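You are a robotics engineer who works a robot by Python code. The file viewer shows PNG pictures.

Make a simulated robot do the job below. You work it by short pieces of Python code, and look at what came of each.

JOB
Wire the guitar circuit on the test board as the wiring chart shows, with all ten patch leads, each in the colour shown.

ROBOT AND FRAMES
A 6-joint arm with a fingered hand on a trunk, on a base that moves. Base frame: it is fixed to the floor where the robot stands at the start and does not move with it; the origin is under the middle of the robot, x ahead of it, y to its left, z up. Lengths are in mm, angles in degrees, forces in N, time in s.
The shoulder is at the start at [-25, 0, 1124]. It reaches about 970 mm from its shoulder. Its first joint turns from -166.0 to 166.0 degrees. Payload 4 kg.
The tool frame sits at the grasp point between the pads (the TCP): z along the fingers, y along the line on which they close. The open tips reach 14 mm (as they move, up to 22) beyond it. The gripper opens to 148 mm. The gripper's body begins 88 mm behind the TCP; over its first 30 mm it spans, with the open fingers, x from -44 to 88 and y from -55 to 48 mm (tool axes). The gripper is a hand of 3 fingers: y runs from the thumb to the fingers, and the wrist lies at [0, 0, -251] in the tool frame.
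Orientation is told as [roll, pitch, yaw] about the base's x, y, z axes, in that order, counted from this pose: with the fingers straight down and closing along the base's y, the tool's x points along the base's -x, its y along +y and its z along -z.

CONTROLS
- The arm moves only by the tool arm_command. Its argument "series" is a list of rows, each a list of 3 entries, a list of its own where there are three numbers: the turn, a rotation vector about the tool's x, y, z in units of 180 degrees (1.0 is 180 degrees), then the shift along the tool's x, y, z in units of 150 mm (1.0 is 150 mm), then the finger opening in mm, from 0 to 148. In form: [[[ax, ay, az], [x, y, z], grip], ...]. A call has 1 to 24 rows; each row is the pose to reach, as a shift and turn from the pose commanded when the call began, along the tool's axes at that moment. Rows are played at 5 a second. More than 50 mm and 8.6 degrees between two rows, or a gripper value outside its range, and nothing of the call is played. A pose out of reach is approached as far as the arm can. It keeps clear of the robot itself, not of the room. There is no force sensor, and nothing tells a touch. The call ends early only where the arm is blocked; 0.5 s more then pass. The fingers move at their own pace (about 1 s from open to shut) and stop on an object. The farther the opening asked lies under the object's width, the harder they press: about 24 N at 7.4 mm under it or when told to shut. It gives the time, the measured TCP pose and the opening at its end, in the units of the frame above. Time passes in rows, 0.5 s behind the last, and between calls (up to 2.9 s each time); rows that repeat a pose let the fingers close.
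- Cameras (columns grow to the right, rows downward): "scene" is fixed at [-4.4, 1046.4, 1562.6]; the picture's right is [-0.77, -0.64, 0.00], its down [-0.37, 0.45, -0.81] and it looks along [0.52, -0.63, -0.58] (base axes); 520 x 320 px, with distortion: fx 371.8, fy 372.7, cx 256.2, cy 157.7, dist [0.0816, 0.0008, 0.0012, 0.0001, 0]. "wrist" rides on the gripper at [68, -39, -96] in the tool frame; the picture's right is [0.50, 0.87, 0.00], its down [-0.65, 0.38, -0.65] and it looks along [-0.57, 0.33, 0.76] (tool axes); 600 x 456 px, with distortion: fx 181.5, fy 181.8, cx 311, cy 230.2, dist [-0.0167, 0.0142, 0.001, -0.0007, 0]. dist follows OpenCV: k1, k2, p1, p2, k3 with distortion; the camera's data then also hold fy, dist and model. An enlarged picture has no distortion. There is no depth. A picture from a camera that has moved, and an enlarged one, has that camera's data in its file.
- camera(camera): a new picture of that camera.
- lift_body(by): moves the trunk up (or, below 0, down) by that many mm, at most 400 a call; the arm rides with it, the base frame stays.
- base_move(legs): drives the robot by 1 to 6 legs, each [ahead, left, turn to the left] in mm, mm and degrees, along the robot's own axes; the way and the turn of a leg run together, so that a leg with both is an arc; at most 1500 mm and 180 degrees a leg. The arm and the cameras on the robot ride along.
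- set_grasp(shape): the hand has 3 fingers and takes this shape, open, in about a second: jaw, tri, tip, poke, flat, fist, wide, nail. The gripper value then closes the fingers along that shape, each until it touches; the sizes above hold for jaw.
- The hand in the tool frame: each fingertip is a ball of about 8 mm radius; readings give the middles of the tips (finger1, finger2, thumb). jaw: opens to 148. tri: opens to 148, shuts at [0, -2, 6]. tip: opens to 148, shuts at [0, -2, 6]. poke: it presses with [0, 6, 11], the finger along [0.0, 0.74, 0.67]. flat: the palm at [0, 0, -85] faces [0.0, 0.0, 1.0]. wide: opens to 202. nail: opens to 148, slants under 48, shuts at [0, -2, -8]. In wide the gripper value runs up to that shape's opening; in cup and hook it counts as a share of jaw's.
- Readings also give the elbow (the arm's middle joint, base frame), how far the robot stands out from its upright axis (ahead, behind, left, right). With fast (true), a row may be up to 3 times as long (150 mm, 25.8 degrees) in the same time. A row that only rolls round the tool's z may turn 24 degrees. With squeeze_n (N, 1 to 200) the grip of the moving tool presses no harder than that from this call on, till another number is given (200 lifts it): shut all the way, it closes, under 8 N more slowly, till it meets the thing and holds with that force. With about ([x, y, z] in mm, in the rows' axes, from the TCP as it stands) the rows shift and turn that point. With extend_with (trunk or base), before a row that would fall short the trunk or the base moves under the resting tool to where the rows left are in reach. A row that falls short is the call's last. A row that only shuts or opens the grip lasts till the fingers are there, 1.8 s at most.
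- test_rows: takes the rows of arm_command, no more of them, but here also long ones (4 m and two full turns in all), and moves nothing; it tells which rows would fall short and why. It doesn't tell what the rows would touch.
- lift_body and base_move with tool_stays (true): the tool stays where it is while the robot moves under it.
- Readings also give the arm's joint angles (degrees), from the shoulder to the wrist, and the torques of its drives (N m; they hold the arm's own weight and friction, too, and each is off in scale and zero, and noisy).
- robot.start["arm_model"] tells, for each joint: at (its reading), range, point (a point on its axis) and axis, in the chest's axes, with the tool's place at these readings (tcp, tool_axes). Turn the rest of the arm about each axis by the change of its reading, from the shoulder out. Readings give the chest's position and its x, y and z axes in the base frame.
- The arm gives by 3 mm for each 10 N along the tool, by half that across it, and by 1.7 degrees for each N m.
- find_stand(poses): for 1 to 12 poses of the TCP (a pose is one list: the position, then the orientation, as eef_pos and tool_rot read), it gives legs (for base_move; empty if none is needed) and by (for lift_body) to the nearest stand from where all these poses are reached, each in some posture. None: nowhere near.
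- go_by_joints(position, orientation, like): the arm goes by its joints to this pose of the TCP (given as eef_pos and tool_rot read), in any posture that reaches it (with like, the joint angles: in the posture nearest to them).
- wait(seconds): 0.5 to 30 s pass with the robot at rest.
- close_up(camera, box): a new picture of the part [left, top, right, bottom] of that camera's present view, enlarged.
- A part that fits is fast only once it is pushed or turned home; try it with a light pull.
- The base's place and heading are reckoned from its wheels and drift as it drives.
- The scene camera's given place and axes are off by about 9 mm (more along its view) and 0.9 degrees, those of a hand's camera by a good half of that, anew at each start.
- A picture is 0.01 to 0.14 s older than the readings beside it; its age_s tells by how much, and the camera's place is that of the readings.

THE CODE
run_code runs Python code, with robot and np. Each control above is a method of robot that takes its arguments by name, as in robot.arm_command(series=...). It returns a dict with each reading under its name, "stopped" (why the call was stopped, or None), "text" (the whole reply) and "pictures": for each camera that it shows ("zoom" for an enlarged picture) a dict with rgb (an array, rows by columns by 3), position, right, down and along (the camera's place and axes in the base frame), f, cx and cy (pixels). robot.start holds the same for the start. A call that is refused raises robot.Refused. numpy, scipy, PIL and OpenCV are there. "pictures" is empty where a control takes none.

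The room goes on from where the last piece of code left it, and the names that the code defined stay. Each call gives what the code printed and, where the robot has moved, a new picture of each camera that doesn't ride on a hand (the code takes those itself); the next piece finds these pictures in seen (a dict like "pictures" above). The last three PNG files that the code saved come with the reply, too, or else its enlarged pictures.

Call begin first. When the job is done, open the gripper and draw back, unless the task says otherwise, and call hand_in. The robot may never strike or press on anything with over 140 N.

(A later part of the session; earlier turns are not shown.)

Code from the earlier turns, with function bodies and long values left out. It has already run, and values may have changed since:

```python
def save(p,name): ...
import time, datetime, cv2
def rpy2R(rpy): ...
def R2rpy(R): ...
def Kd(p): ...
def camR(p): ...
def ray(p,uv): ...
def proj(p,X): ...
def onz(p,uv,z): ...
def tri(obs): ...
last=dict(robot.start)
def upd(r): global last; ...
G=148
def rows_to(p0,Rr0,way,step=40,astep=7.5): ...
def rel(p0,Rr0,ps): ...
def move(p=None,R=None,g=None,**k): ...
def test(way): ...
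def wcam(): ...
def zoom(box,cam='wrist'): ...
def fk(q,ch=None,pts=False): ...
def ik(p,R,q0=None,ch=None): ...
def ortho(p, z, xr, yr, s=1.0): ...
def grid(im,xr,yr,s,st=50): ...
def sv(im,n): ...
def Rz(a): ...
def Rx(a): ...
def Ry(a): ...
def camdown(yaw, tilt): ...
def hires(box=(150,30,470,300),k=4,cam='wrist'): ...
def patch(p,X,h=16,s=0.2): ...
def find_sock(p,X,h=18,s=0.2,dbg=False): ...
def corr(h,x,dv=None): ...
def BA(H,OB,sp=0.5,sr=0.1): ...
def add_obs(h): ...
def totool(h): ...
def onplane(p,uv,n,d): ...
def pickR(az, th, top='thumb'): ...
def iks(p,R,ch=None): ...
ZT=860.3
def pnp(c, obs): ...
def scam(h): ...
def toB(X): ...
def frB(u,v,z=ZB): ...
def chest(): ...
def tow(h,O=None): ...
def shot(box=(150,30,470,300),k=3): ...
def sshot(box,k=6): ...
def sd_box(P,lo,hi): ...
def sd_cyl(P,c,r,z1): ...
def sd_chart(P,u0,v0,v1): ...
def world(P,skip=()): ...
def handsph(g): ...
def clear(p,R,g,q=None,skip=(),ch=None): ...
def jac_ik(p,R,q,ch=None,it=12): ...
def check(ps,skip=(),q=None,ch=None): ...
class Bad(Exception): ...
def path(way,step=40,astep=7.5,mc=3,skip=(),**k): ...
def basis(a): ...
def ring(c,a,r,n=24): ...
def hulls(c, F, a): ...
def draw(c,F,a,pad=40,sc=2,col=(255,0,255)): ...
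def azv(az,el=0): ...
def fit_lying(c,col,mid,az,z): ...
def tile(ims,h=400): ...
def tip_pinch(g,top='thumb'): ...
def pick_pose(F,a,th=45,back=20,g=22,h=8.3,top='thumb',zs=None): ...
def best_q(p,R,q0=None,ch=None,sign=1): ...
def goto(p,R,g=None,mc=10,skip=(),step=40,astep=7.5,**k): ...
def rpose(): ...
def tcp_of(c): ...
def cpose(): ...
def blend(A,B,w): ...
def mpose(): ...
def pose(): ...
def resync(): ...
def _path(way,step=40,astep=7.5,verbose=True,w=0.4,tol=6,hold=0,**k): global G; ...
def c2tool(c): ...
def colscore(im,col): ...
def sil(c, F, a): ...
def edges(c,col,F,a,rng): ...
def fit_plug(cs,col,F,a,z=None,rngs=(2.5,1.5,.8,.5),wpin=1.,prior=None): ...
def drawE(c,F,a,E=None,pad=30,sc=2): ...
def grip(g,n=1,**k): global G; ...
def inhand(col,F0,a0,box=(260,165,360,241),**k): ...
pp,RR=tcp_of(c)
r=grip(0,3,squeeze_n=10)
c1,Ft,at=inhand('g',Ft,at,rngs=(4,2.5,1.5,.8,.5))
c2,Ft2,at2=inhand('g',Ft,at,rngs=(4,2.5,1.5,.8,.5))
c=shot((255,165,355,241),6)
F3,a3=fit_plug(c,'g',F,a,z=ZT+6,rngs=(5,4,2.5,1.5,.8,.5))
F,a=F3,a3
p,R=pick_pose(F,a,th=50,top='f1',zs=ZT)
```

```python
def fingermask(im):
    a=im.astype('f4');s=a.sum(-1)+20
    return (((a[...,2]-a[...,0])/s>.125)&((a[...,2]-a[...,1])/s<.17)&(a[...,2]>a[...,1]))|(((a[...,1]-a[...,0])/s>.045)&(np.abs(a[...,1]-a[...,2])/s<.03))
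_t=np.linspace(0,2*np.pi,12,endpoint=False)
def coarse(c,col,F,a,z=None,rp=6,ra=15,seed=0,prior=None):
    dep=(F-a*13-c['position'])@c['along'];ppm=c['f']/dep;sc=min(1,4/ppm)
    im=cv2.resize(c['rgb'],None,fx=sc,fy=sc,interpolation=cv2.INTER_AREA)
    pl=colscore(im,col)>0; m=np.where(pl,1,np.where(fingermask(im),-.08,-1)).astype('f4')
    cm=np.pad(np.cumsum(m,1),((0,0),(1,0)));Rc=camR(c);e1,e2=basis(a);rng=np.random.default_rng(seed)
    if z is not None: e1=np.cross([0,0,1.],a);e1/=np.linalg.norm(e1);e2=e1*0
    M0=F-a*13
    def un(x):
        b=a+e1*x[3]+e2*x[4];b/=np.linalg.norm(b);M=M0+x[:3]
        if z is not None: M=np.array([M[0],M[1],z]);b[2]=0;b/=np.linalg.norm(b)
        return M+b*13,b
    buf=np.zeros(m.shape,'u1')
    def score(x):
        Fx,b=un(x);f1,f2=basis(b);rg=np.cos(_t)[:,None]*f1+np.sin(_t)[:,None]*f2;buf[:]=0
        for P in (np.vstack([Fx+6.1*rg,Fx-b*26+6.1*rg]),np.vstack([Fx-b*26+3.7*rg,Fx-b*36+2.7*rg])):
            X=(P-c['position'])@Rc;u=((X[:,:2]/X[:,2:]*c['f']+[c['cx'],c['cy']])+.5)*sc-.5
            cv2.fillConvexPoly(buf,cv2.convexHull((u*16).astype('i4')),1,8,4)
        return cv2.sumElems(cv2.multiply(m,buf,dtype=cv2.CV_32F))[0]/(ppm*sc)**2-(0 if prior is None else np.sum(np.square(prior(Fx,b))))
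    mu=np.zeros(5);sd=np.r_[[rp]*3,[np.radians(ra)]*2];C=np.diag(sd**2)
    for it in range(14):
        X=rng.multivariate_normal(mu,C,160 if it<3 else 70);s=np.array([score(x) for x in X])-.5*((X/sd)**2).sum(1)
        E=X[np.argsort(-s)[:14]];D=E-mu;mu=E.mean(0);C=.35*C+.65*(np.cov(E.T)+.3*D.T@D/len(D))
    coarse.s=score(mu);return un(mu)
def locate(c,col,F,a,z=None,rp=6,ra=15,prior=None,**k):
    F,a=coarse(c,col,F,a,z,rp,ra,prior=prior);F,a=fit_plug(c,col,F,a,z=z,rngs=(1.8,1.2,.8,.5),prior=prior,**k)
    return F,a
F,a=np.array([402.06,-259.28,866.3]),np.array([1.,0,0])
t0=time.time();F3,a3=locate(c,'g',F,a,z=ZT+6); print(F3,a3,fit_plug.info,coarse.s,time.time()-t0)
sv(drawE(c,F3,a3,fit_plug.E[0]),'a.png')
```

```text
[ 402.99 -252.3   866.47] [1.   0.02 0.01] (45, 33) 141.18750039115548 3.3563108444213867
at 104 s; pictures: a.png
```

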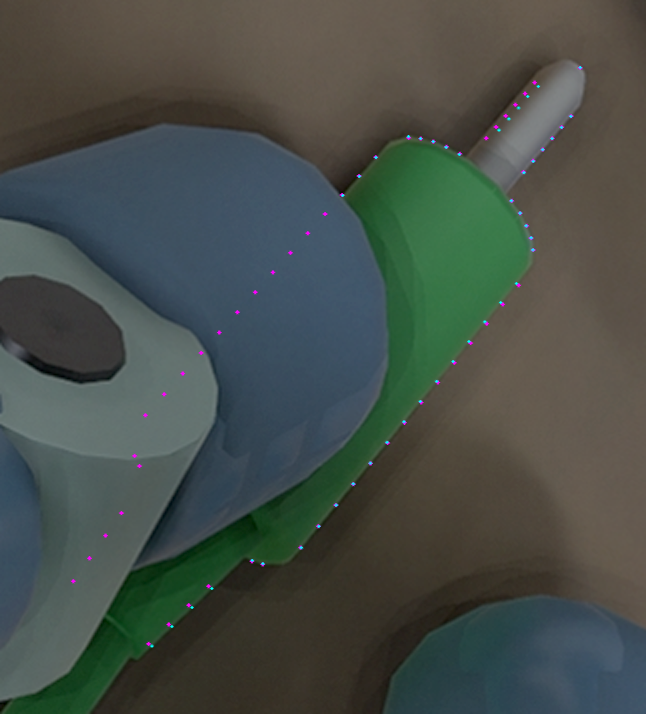

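```python
F,a=F3,a3
p,R=pick_pose(F,a,th=50,top='f1',zs=ZT)
path([(pose()[0]+[0,0,6],R),(p+[0,0,14],R),(p+[0,0,6],R)],mc=0,hold=1,w=.6,step=10)
_path([(p+[0,0,-.5],R)],w=0,hold=1); print(cpose()[0]-p,last['joint torques'])
c=shot((260,165,360,241),6); F3,a3=locate(c,'g',F,a,z=ZT+6); print(F3,a3); pp,RR=tcp_of(c); Ft,at=RR.T@(F3-pp),RR.T@a3
r=grip(11,3); print(r['finger_gap'],r['fingertips'])
c1=c2tool(shot((260,165,360,241),6))
_path([(p+[0,0,25],R)],w=0,step=6,hold=2); print(last['finger_gap'],last['fingertips'])
c2=c2tool(shot((260,165,360,241),6))
sv(np.hstack([c['rgb'],c1['rgb'],c2['rgb']]),'b.png')
```

```text
at [ 384.1  -252.52  885.34] gap 20.6 q [ 36.  62.   0.  59.  78.  32. -39.] clr (6.3, 'bench', 10)
[-0.5  -0.4   1.52] [3.26, -22.68, -0.14, -5.75, -0.09, -0.07, -0.13]
[ 402.21 -252.47  866.5 ] [1.   0.03 0.02]
11.5 [[4.9, 1.5, 2.6], [-6.9, 6.8, 3.4], [-0.1, -10.4, 4.4]]
11.8 [[11.3, 6.4, 5.7], [-11.7, 7.4, 7.1], [-0.5, -12.9, 6.9]]
at 109 s; pictures: scene, b.png
```

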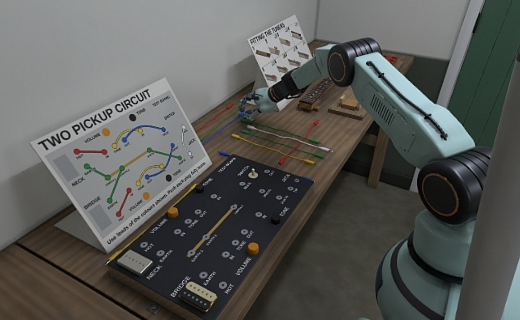

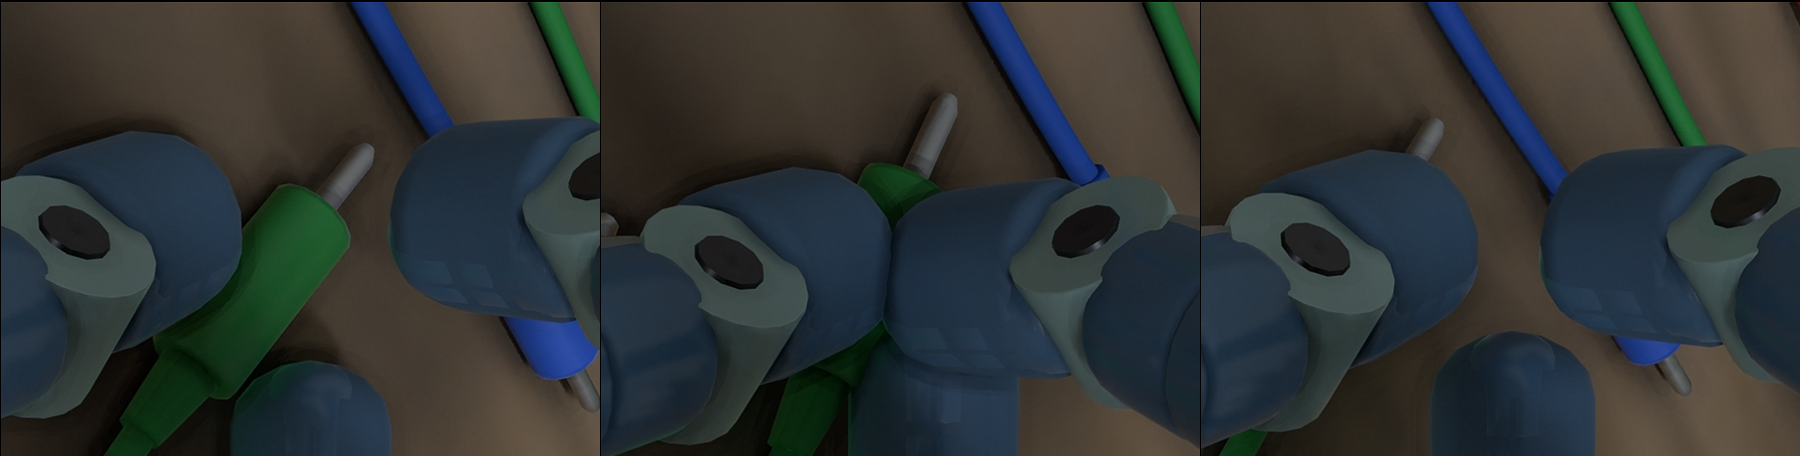

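```python
path([(p+[0,0,45],R)],mc=0)
def rz(): 
    t=np.array(last['fingertips']);return 'r',np.hypot(t[:,0],t[:,1]).round(1),'z',t[:,2],last['finger_gap'],last['t']
def ramp(gs,**k):
    global G
    G=gs[-1]; return upd(robot.arm_command(series=[[[0,0,0],[0,0,0],float(g)] for g in gs],**k))
for nm,gs,k in [('step14',[14],{}),('ramp',np.linspace(22,14,9)[1:],{}),('step14 s3',[14],dict(squeeze_n=3)),('step11 s5',[11],dict(squeeze_n=5)),('step17',[17],dict(squeeze_n=200))]:
    grip(22,6); print('open',*rz())
    ramp(gs,**k); print(nm,*rz())
    for i in range(3): upd(robot.wait(seconds=.5)); print('    ',*rz())
```

```text
at [ 385.14 -252.38  924.5 ] gap 11.8 q [ 36.  59.   0.  59.  73.  33. -33.] clr (47.4, 'bench', 10)
open r [18.3 19.4 19.6] z [6.5 6.6 5.8] 23.4 111.1
step14 r [12.3 12.7 14.1] z [5.  4.8 4.4] 13.8 112.1
     r [15.1 14.  15. ] z [4.9 6.9 6.2] 13.7 112.6
     r [15.1 14.  15. ] z [4.9 6.9 6.2] 13.7 113.1
     r [15.1 14.  15. ] z [4.9 6.9 6.2] 13.7 113.6
open r [18.1 17.6 18.8] z [6.8 5.7 6.8] 21.4 115.2
ramp r [14.5 13.7 15. ] z [5.4 5.1 5.9] 14.3 117.1
     r [15.5 14.4 15. ] z [5.  5.7 5.9] 14.5 117.7
     r [15.5 14.4 15. ] z [5.  5.7 5.9] 14.5 118.2
     r [15.5 14.4 15. ] z [5.  5.7 5.9] 14.5 118.7
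open r [19.5 19.6 18.9] z [5.8 5.4 6.2] 21.4 120.2
step14 s3 r [12.8 12.  15. ] z [4.6 4.5 4.8] 16.1 121.9
     r [14.8 13.1 14.7] z [6.1 4.7 5.8] 13.6 122.4
     r [14.8 15.3 14.7] z [6.1 6.5 5.8] 13.5 122.9
     r [14.8 15.3 14.7] z [6.1 6.5 5.8] 13.5 123.5
open r [19.6 19.  19.3] z [6.1 5.7 6.5] 21.8 125.0
step11 s5 r [ 8.5  7.9 10.2] z [3.2 2.8 4. ] 11.6 126.0
     r [12.8 12.4 13.7] z [4.3 5.  6.4] 11.5 126.5
     r [13.5 13.  13.7] z [4.7 5.3 6.4] 11.5 127.0
     r [13.5 13.  13.7] z [4.7 5.3 6.4] 11.5 127.5
open r [18.9 17.5 19.3] z [6.3 5.  5.6] 22.7 129.0
step17 r [12.  11.8 12.4] z [4.  3.7 4. ] 16.8 129.9
     r [16.5 16.1 15.4] z [5.9 6.4 6.3] 16.9 130.4
     r [16.5 16.1 15.4] z [5.9 6.4 6.3] 16.9 130.9
     r [16.5 16.1 15.4] z [5.9 6.4 6.3] 16.9 131.5
at 131 s; pictures: scene
```

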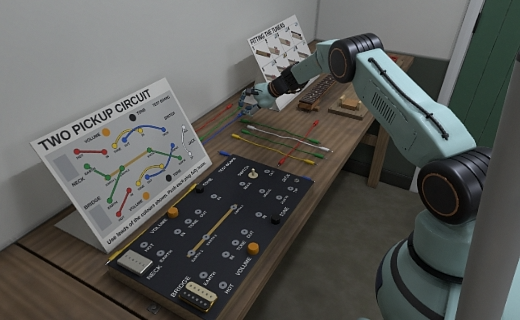

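```python
grip(30,3)
path([(p+[-4,0,22],R)],mc=0,hold=2)
c=shot((240,150,380,256),4); F3,a3=locate(c,'g',F,a,z=ZT+6,rp=8); print(F3,a3,fit_plug.info,coarse.s)
sv(drawE(c,F3,a3,fit_plug.E[0]),'a.png')
assert fit_plug.info[1]>20
F,a=F3,a3
p,R=pick_pose(F,a,th=50,top='f1',zs=ZT)
path([(p+[0,0,14],R,22),(p+[0,0,6],R,22)],mc=0,hold=3,w=.6,step=10)
_path([(p+[0,0,-.5],R)],w=0,hold=1); print(cpose()[0]-p,last['joint torques'])
c=shot((260,165,360,241),6); F3,a3=locate(c,'g',F,a,z=ZT+6); print(F3,a3); pp,RR=tcp_of(c); Ft,at=RR.T@(F3-pp),RR.T@a3
ramp(list(np.linspace(22,14,11)[1:])+[14]*3); print(*rz(),last['fingertips'])
c1=c2tool(shot((260,165,360,241),6))
_path([(p+[0,0,25],R)],w=0,step=6,hold=2); print(*rz(),last['fingertips'])
c2=c2tool(shot((260,165,360,241),6))
sv(np.hstack([c['rgb'],c1['rgb'],c2['rgb']]),'b.png')
```

```text
at [ 380.59 -252.62  901.38] gap 31.2 q [ 36.  60.   0.  60.  77.  33. -38.] clr (20.8, 'bench', 10)
[ 403.9  -250.11  866.34] [0.98 0.19 0.  ] (50, 48) 268.8600001791492
at [ 385.11 -254.35  886.4 ] gap 20.7 q [ 38.  68.   0.  47.  68.  44. -34.] clr (6.3, 'bench', 10)
[ 0.24 -0.17 -0.6 ] [3.13, -25.19, 0.22, -6.19, 0.09, -0.01, -0.08]
[ 403.74 -249.53  865.27] [0.98 0.2  0.02]
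r [16.2 15.9 15. ] z [5.6 6.4 6.3] 14.6 138.5 [[13.8, 8.5, 5.6], [-14.0, 7.6, 6.4], [-0.3, -15.0, 6.3]]
r [16.2 15.9 15.3] z [5.6 5.3 4.7] 14.7 139.9 [[13.8, 8.5, 5.6], [-14.0, 7.6, 5.3], [-0.3, -15.3, 4.7]]
at 140 s; pictures: scene, a.png, b.png
```

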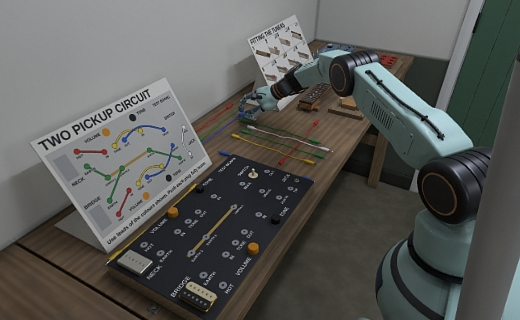

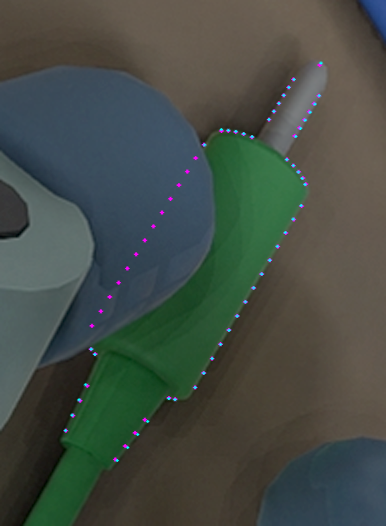

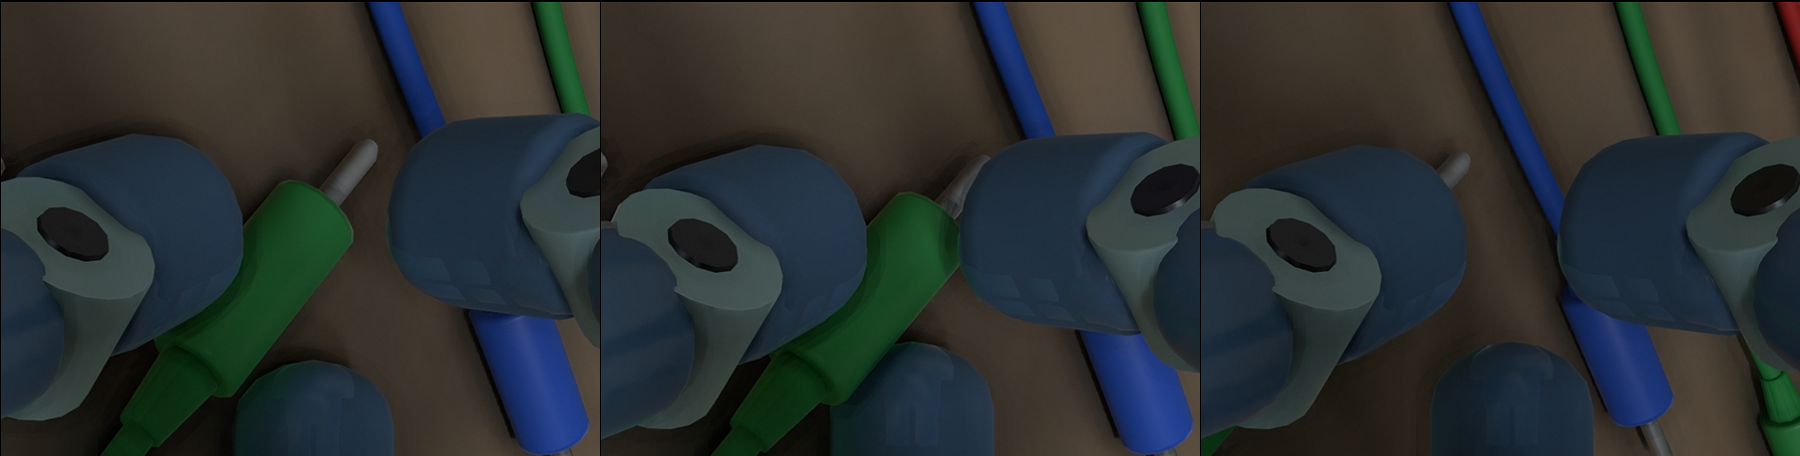

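```python
grip(22,3)
path([(p+[0,0,8],R,22)],mc=0,hold=2,w=.5,step=10)
c=shot((255,165,355,241),6); F3,a3=locate(c,'g',F,a,z=ZT+6); print(F3,a3,fit_plug.info)
assert fit_plug.info[1]>20
F,a=F3,a3
p,R=pick_pose(F,a,th=50,top='f1',zs=ZT)
_path([(p+[0,0,4],R),(p+[0,0,-1],R)],w=0,hold=1); print(cpose()[0]-p,last['joint torques'])
ims=[]
for g0,g1 in ((22,14),(14,11)):
    ramp(list(np.linspace(g0,g1,11)[1:])+[g1]*3); print(*rz(),last['fingertips'],last['joint torques'])
    ims.append(shot((260,165,360,241),6)['rgb'])
_path([(p+[0,0,5],R)],w=0,step=2,hold=2); print(*rz(),last['fingertips'])
c2=c2tool(shot((260,165,360,241),6))
sv(np.hstack(ims+[c2['rgb']]),'b.png')
```

```text
at [ 385.2  -253.5   887.46] gap 21.6 q [ 38.  67.   0.  47.  68.  43. -35.] clr (8.3, 'bench', 10)
[ 404.22 -251.05  866.57] [0.99 0.16 0.02] (48, 40)
[-0.42 -0.69  0.85] [2.97, -25.48, 0.11, -6.97, 0.2, 0.06, 0.03]
r [16.6 16.2 14.8] z [5.9 6.8 6.2] 13.8 145.7 [[14.1, 8.8, 5.9], [-14.1, 8.0, 6.8], [0.1, -14.8, 6.2]] [2.68, -26.91, 0.01, -8.18, 0.53, 0.16, -0.01]
r [13.8 13.7 13.9] z [5.6 5.8 6.2] 11.6 148.5 [[12.1, 6.6, 5.6], [-12.0, 6.7, 5.8], [0.1, -13.9, 6.2]] [2.73, -27.09, 0.23, -7.78, 0.59, 0.16, 0.02]
r [13.8 13.7 13.9] z [5.6 5.8 6.2] 11.7 149.9 [[12.1, 6.6, 5.6], [-12.0, 6.7, 5.8], [0.1, -13.9, 6.2]]
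at 150 s; pictures: scene, b.png
```

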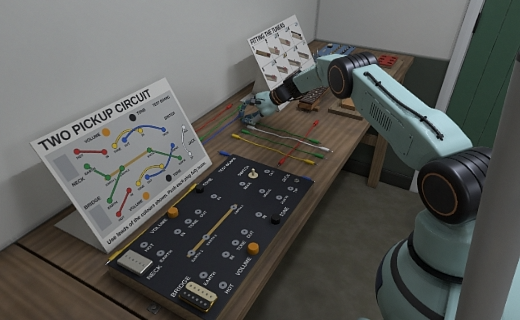

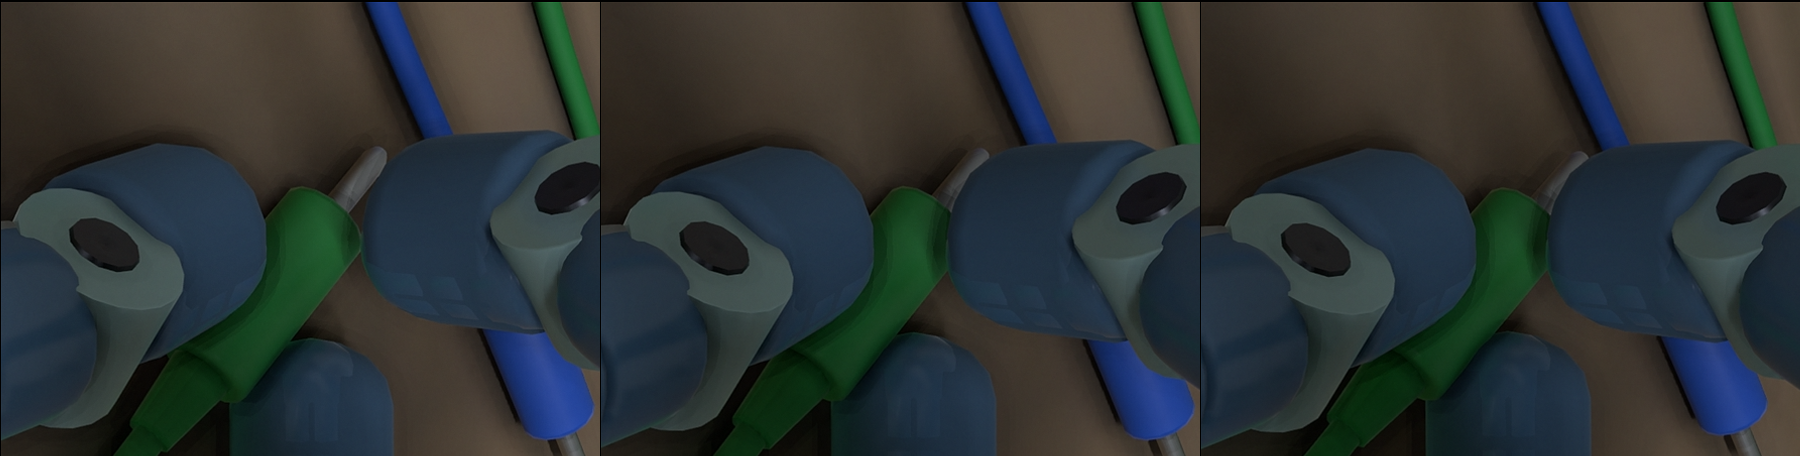

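```python
pp,RR=tcp_of(c); 
Ft0,at0=R.T@(F-p),R.T@a
Ft,at=locate(c2,'g',Ft0,at0); print(Ft0,at0,Ft,at,fit_plug.info)
_path([(p+[-10,0,60],R)],w=0,step=8,hold=2); print(*rz(),last['fingertips'])
c3=c2tool(shot((260,165,360,241),6)); Ft,at=locate(c3,'g',Ft,at); print(Ft,at,fit_plug.info)
sv(np.hstack([c2['rgb'],c3['rgb']]),'b.png')
s=sshot((225,70,335,170),5); save(s,'a.png')
```

```text
[ 1.56  0.9  22.62] [0.57 0.33 0.75] [ 0.92  1.57 22.9 ] [0.55 0.36 0.76] (33, 24)
r [13.8 12.7 13.9] z [5.6 5.8 6.2] 10.8 152.0 [[12.1, 6.6, 5.6], [-10.5, 7.2, 5.8], [0.1, -13.9, 6.2]]
[ 2.27  1.98 22.96] [0.63 0.36 0.69] (31, 23)
at 152 s; pictures: scene, b.png, a.png
```

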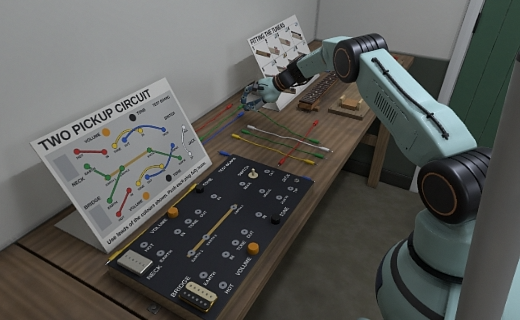

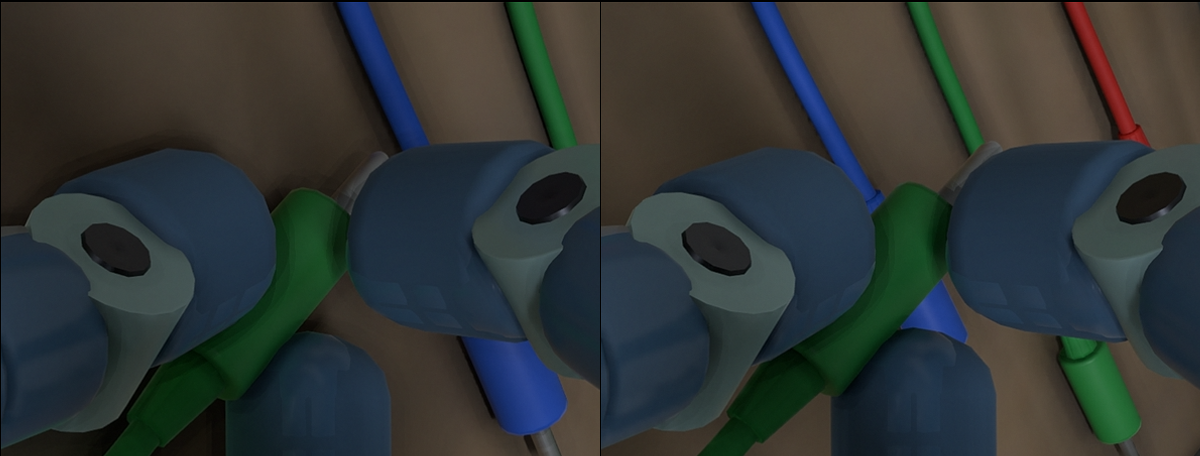

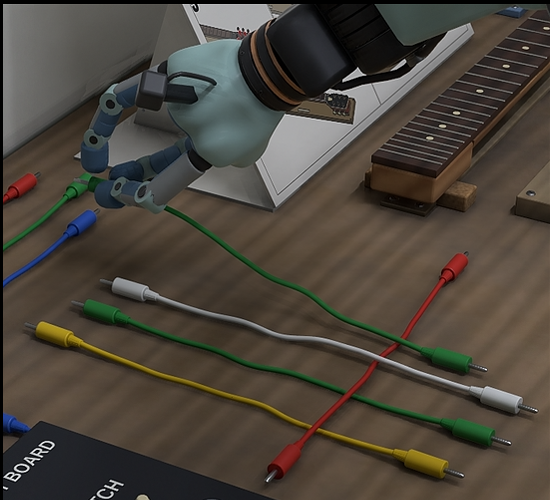

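```python
_path([(p+[-10,0,22],R)],w=0,step=10,hold=1)
ims=[];g0=11
def ang(a): return round(float(np.degrees(np.arccos(a[2]))),1)
for g1 in (8,5,2):
    ramp(list(np.linspace(g0,g1,9)[1:])+[g1]*3); g0=g1; print(*rz(),last['fingertips'])
    c3=c2tool(shot((260,165,360,241),6)); Ft,at=locate(c3,'g',Ft,at,rp=3,ra=10); print(Ft,at,ang(at),fit_plug.info); ims.append(c3['rgb'])
    if np.hypot(*last['fingertips'][1][:2])<10.5: break
sv(np.hstack(ims),'b.png')
```

```text
r [11.9 12.9 12.6] z [5.5 6.2 6. ] 8.2 155.9 [[10.7, 5.1, 5.5], [-11.2, 6.3, 6.2], [0.6, -12.6, 6.0]]
[-12.39  -4.24  33.32] [-0.01  0.34  0.94] 20.0 (0, 0)
r [ 9.7 11.  10.6] z [5.7 5.9 5.6] 4.9 158.3 [[8.1, 5.3, 5.7], [-8.9, 6.4, 5.9], [0.3, -10.6, 5.6]]
[-16.82  -2.41  34.29] [-0.46  0.23  0.86] 30.7 (0, 0)
r [6.5 6.7 5. ] z [6.5 5.9 6.6] 0.1 160.7 [[5.7, 3.2, 6.5], [-5.2, 4.2, 5.9], [0.2, -5.0, 6.6]]
[-14.87  -6.72  38.81] [-0.49  0.19  0.85] 31.8 (0, 0)
at 161 s; pictures: scene, b.png
```

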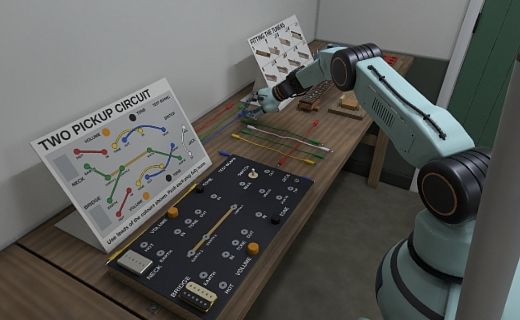

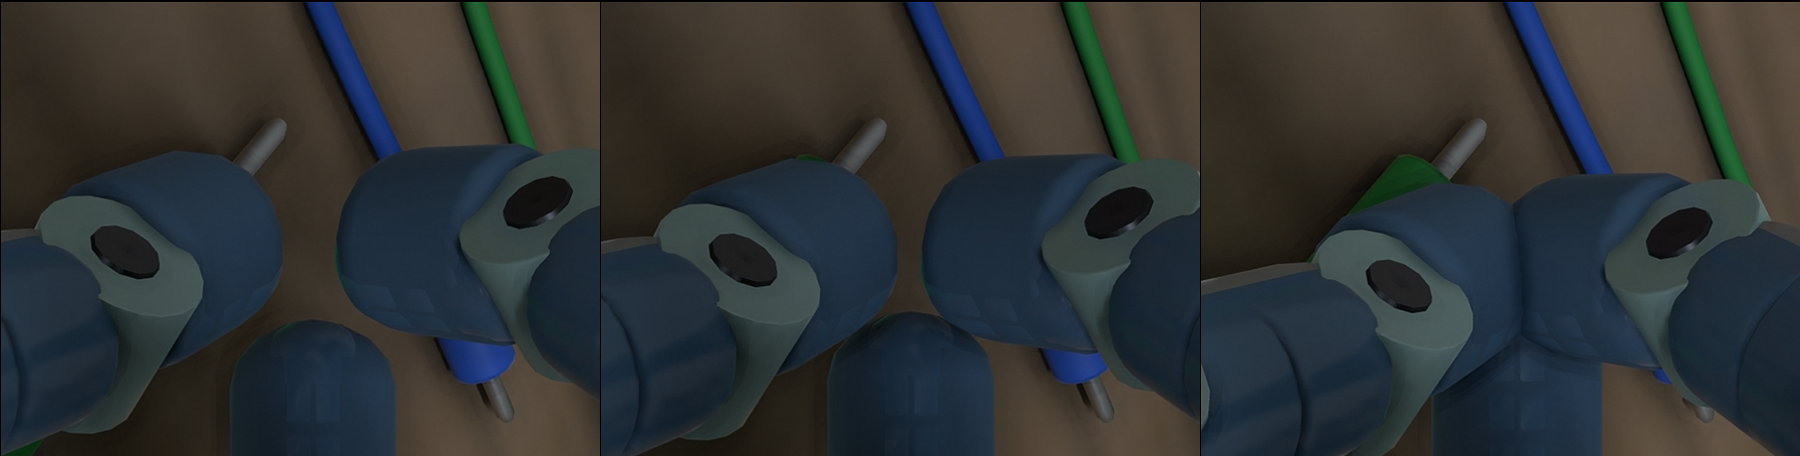

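```python
def offs(Ft,at,top):
    t=np.array(last['fingertips']);i=2 if top=='thumb' else 0;P=(t.sum(0)-t[i])/2;d=P-Ft;s=d@at;pe=d-s*at
    up=t[i]-P;up-=(up@at)*at;up/=np.linalg.norm(up);dt=t[i]-Ft
    return dict(back=round(-s,1),below=round(pe@up,1),lat=round(pe@np.cross(at,up),1),top=round(np.linalg.norm(dt-(dt@at)*at),1),ang=ang(at))
grip(30,3)
path([(p+[-8,0,22],R)],mc=0,hold=2)
c=shot((240,150,380,256),4); F3,a3=locate(c,'g',F-[6,0,0],a,z=ZT+6,rp=8); print(F3,a3,fit_plug.info,coarse.s)
sv(drawE(c,F3,a3,fit_plug.E[0]),'a.png')
assert fit_plug.info[1]>20
F,a=F3,a3
TH=52
p,R=pick_pose(F,a,th=TH,top='f1',zs=ZT)
path([(p+[0,0,14],R,22),(p+[0,0,6],R,22)],mc=0,hold=3,w=.6,step=10); print(last['joint torques'])
_path([(p+[0,0,-1.5],R)],w=0,hold=1); print(cpose()[0]-p,last['joint torques'])
c=shot((260,165,360,241),6); F3,a3=locate(c,'g',F,a,z=ZT+6,rp=3,ra=5); print(F3,a3); pp,RR=tcp_of(c); Ft,at=RR.T@(F3-pp),RR.T@a3; print(offs(Ft,at,'f1'))
way=[pick_pose(F,a,th=TH,top='f1',zs=ZT,g=g,h=8.3-2.5)+(g,) for g in list(np.linspace(22,12,14)[1:])+[12]*3]
_path(way,w=0); print(*rz(),last['joint torques'])
c1=c2tool(shot((260,165,360,241),6)); Ft,at=locate(c1,'g',Ft,at,rp=3,ra=5); print(offs(Ft,at,'f1'),fit_plug.info)
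_path([(p+[0,0,10],R)],w=0,step=2,hold=2); print(*rz(),last['fingertips'])
c2=c2tool(shot((260,165,360,241),6)); Ft,at=locate(c2,'g',Ft,at,rp=3,ra=5); print(offs(Ft,at,'f1'),fit_plug.info)
sv(np.hstack([c['rgb'],c1['rgb'],c2['rgb']]),'b.png')
```

```text
at [ 378.43 -254.19  901.53] gap 30.7 q [ 38.  64.   0.  53.  70.  41. -36.] clr (20.8, 'bench', 10)
[ 398.67 -248.66  866.43] [0.98 0.18 0.01] (47, 37) 167.5300003485754
at [ 380.09 -251.58  885.92] gap 20.3 q [ 38.  66.   0.  53.  75.  42. -42.] clr (6.3, 'bench', 10)
[2.97, -26.86, 0.02, -8.23, 0.53, 0.23, 0.02]
[ 0.33 -0.47 -0.09] [3.27, -23.1, -0.14, -6.4, 0.0, -0.12, -0.13]
[ 398.94 -249.11  866.47] [0.98 0.18 0.01]
{'back': np.float64(20.2), 'below': np.float64(2.9), 'lat': np.float64(0.4), 'top': np.float64(24.3), 'ang': 38.7}
r [14.2 14.5 13.8] z [5.9 6.1 5.9] 11.5 168.4 [2.85, -20.75, 0.13, -4.75, -0.45, -0.06, -0.02]
{'back': np.float64(20.6), 'below': np.float64(3.4), 'lat': np.float64(-0.1), 'top': np.float64(19.9), 'ang': 38.7} (34, 28)
r [14.2 13.4 14.7] z [5.9 5.7 5.6] 12.7 170.7 [[12.1, 7.4, 5.9], [-11.7, 6.5, 5.7], [0.0, -14.7, 5.6]]
{'back': np.float64(19.4), 'below': np.float64(15.8), 'lat': np.float64(-0.5), 'top': np.float64(32.2), 'ang': 39.3} (40, 30)
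at 171 s; pictures: scene, a.png, b.png
```

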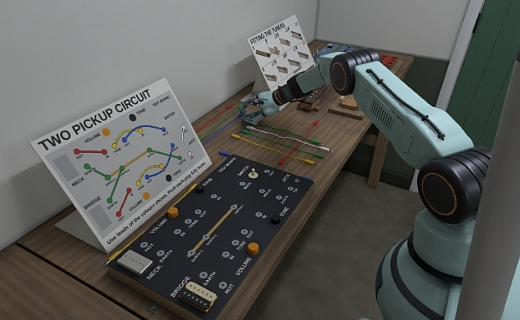

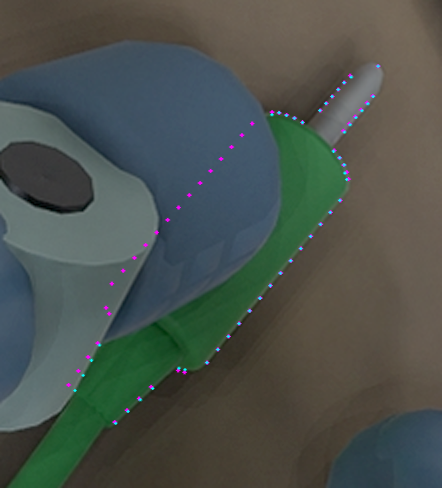

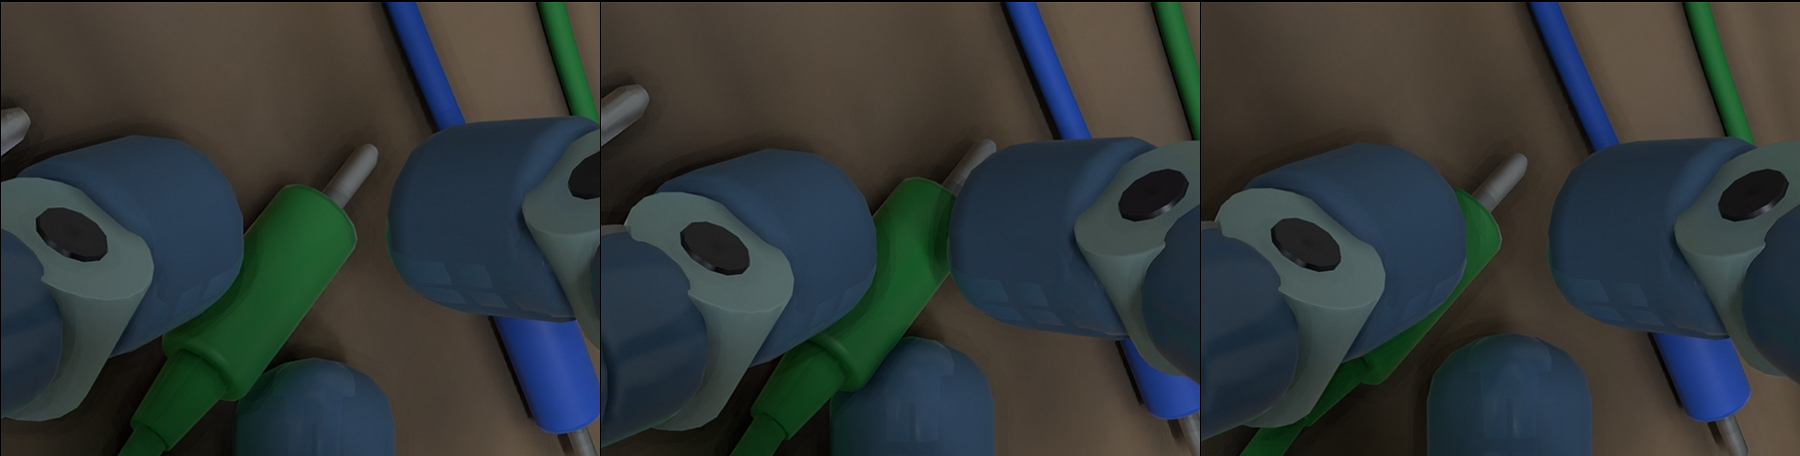

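```python
def tipd(Ft,at):
    t=np.array(last['fingertips'])-Ft; return np.linalg.norm(t-np.outer(t@at,at),axis=1).round(1)
grip(28,4)
c=shot((240,150,380,256),4); F3,a3=locate(c,'g',F,a,z=ZT+6,rp=5); print(F3,a3,fit_plug.info,coarse.s)
assert fit_plug.info[1]>20
F,a=F3,a3
p,R=pick_pose(F,a,th=TH,top='f1',zs=ZT,g=28); lat=np.cross([0,0,1.],a)
path([(p+[0,0,8],R),(p+[0,0,1.5],R)],mc=0,hold=2,w=.5,step=10)
ims=[]
for d in (0,-7,-9,7,9):
    _path([(p+[0,0,1.0]+lat*d,R)],w=0,step=1.5,hold=1)
    c=shot((255,160,370,247),5); F3,a3=locate(c,'g',F3,a3,z=ZT+6,rp=3,ra=4); pp,RR=tcp_of(c); Ft,at=RR.T@(F3-pp),RR.T@a3
    print(d,F3,(F3-F)@lat,tipd(Ft,at),offs(Ft,at,'f1'),fit_plug.info,last['joint torques'][1]); ims.append(c['rgb'])
_path([(p+[0,0,15]+lat*d,R)],w=0,step=5)
sv(np.hstack(ims),'b.png')
```

```text
[ 398.7  -249.25  865.35] [ 1.    0.07 -0.07] (51, 41) 311.17250010650605
at [ 380.41 -251.09  883.04] gap 28.5 q [ 37.  63.   0.  59.  81.  36. -44.] clr (1.8, 'bench', 10)
0 [ 397.97 -250.01  866.41] -0.6993230733663195 [30.2 18.4 19.8] {'back': np.float64(20.0), 'below': np.float64(3.9), 'lat': np.float64(-0.9), 'top': np.float64(30.2), 'ang': 38.6} (62, 57) -23.57
-7 [ 398.25 -249.99  866.14] -0.6976949781132861 [30.1 24.1 13.7] {'back': np.float64(19.7), 'below': np.float64(2.8), 'lat': np.float64(5.2), 'top': np.float64(30.1), 'ang': 37.2} (51, 38) -23.95
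-9 [ 398.26 -253.11  866.27] -3.8091191942413003 [29.6 23.4 14.3] {'back': np.float64(20.5), 'below': np.float64(2.8), 'lat': np.float64(4.5), 'top': np.float64(29.6), 'ang': 38.3} (52, 44) -25.66
7 [ 398.66 -247.5   865.09] 1.75238375620592 [30.3 12.8 25.4] {'back': np.float64(20.6), 'below': np.float64(3.5), 'lat': np.float64(-6.6), 'top': np.float64(30.3), 'ang': 39.4} (63, 56) -24.09
9 [ 398.83 -246.64  865.17] 2.5888751355664588 [30.  12.9 25.2] {'back': np.float64(20.4), 'below': np.float64(3.2), 'lat': np.float64(-6.4), 'top': np.float64(30.0), 'ang': 39.4} (60, 55) -24.08
at 181 s; pictures: scene
```

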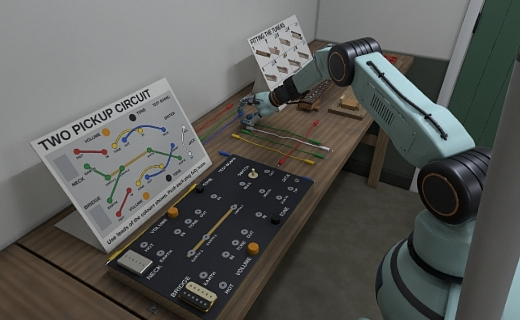

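```python
def relook(col,F,a,z,g=None,rp=5,ra=10):
    c=shot((245,150,375,249),4.6); F3,a3=locate(c,col,F,a,z=z,rp=rp,ra=ra); relook.c=c
    if fit_plug.info[1]<22: sv(drawE(c,F3,a3,fit_plug.E[0]),'a.png'); raise Bad(f'poor fit {fit_plug.info}')
    a3[2]=0;a3/=np.linalg.norm(a3);F3[2]=z
    return F3,a3
def state(Ft,at,col='g',top='f1',**k):
    c=c2tool(shot((260,165,360,241),6)); Ft,at=locate(c,col,Ft,at,rp=3,ra=6); o=offs(Ft,at,top)
    print('  ',{k:float(v) for k,v in o.items()},fit_plug.info,tipd(Ft,at),*rz()); state.c=c; return Ft,at
F,a=relook('g',F3,a3,ZT+6); print(F,a)
TH=56
p,R=pick_pose(F,a,th=TH,top='f1',zs=ZT)
path([(p+[0,0,14],R,22),(p+[0,0,6],R,22)],mc=0,hold=3,w=.6,step=10)
_path([(p+[0,0,-.5],R)],w=0,hold=1)
Ft,at=state(R.T@(F-p),R.T@a)
way=[pick_pose(F,a,th=TH,top='f1',zs=ZT,g=max(g,14),h=8.3-.7)+(g,) for g in list(np.linspace(22,10,16)[1:])+[10]*3]
_path(way,w=0); Ft,at=state(Ft,at); ims=[state.c['rgb']]; print(last['joint torques'])
_path([(way[-1][0]+[0,0,6],R)],w=0,step=1.5,hold=1); Ft,at=state(Ft,at); ims.append(state.c['rgb'])
upd(robot.wait(seconds=8)); Ft,at=state(Ft,at); ims.append(state.c['rgb'])
sv(np.hstack(ims),'b.png')
```

```text
[ 399.19 -247.07  866.3 ] [0.99 0.14 0.  ]
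at [ 379.1  -250.35  885.46] gap 22.2 q [ 38.  65.   0.  58.  86.  40. -51.] clr (6.3, 'bench', 10)
   {'back': 19.7, 'below': 5.9, 'lat': -1.1, 'top': 28.1, 'ang': 35.5} (51, 38) [28.1 15.7 17.5] r [18.1 17.8 18.2] z [5.7 5.1 6.2] 22.0 182.6
   {'back': 23.1, 'below': 14.1, 'lat': -6.3, 'top': 22.7, 'ang': 39.9} (27, 15) [22.7 16.  19.4] r [5.4 9.3 9.9] z [1.5 2.7 2.7] 12.6 187.2
[2.62, -24.2, 0.04, -6.52, 0.18, 0.19, -0.02]
   {'back': 19.8, 'below': 10.4, 'lat': -3.7, 'top': 22.1, 'ang': 36.3} (28, 19) [22.1 12.8 14.9] r [ 8.8  8.6 11.3] z [4.9 4.6 4.9] 10.6 188.7
   {'back': 20.2, 'below': 7.4, 'lat': -0.5, 'top': 23.7, 'ang': 35.3} (45, 31) [23.7 13.2 13.7] r [12.8 13.3 13.6] z [6.6 6.5 6.1] 10.2 196.7
at 197 s; pictures: scene, b.png
```

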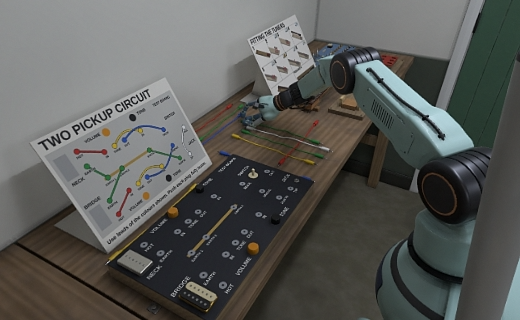

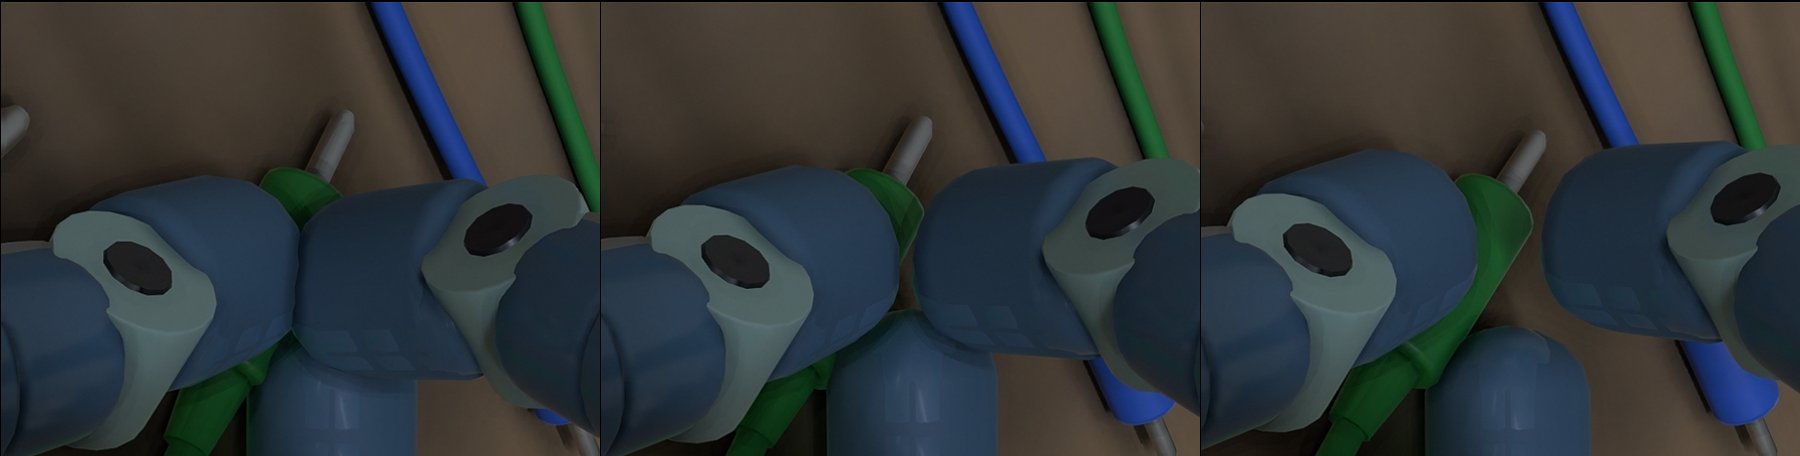

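```python
grip(28,3)
path([(pose()[0]+[0,0,20],R)],mc=0,hold=1)
F,a=relook('g',F,a,ZT+6,rp=6); print(F,a)
def nail_pose(F,a,side=1,back=13,g=30,yc=None):
    x=a*side;z=np.array([0,0,-1.]);y=np.cross(z,x);R=np.stack([x,y,z],1)
    yc=-(g/2+8)/4 if yc is None else yc
    M=F-a*back; return np.array([M[0],M[1],F[2]-6])-y*yc,R
for side in (1,-1):
    p,R=nail_pose(F,a,side); print(side,p,iks(p,R))
print(last['text'])
```

```text
at [ 378.8  -250.09  903.39] gap 26.9 q [ 38.  63.   0.  59.  84.  41. -50.] clr (22.7, 'bench', 10)
[ 399.65 -245.54  866.3 ] [0.98 0.18 0.  ]
1 [ 387.93 -253.59  860.3 ] []
-1 [ 385.81 -242.29  860.3 ] []
t: 198.6
eef_pos: [827.6, 119.9, 904.1]
tool_rot: [36.5, 45.8, -116.3]
finger_gap: 26.9
shape: jaw
fingertips: [[18.7, 11.5, 5.9], [-19.3, 10.6, 6.1], [0.5, -22.1, 6.5]]
joint angles: [38.1, 62.6, 0.0, 58.7, 84.5, 40.6, -49.5]
joint torques: [2.78, -26.33, 0.34, -8.35, 0.46, 0.43, 0.01]
elbow: [380.7, 213.7, 1225.4]
joints allow a turn about the tool's z of: [220.0, -120.0]
trunk travel left (down, up): [-274.0, 43.0]
robot x, y, heading: [83.4, 384.9, 8.7]
stands out: [725.0, 279.0, 345.0, 465.0]
chest position: [26.8, 378.4, 1126.0]
chest axes: [[0.9794, 0.1508, -0.134], [-0.1522, 0.9884, -0.0002], [0.1324, 0.0206, 0.991]]
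at 199 s; pictures: scene, 400_zoom.png
```

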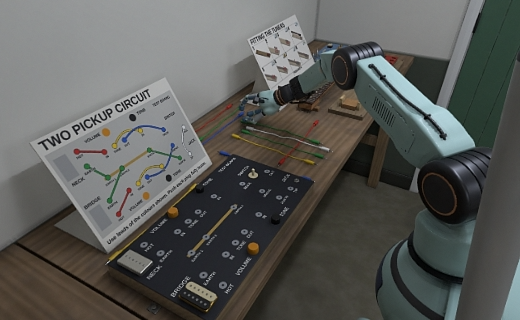

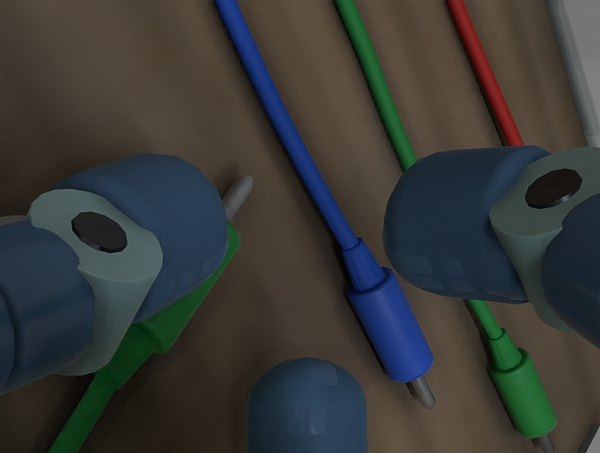

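```python
path([(pose()[0]+[-30,0,60],pose()[1])])
goto((150,-240,950),camdown(0,15),120,hold=2)
c=shot((200,60,420,240),4)
F,a=locate(c,'g',toB([538,58,866.3]),azv(178),z=ZT+6,rp=10); print(F,a,fit_plug.info)
sv(drawE(c,F,a,fit_plug.E[0],pad=200,sc=1),'a.png')
upd(robot.set_grasp(shape='nail')); grip(30,6); print(last['fingertips'])
F1=hires((130,150,490,400),3); save(F1,'b.png')
s=sshot((260,70,340,150),6); save(s,'c.png')
```

```text
at [ 348.56 -249.33  963.47] gap 26.8 q [ 40.  52.   0.  70.  85.  42. -51.] clr (42.6, 'bench', 20)
at [ 150.18 -239.86  949.69] gap 118.3 q [ 34.  51.   0.  56.  -4.  79. -94.] clr (50.0, 'bench', 20)
[  83.58 -249.37  866.29] [-1.    0.03  0.  ] (63, 39)
[[18.9, 11.0, -7.8], [-19.9, 12.1, -8.5], [0.1, -22.8, -8.1]]
at 208 s; pictures: scene, a.png, b.png, c.png
```

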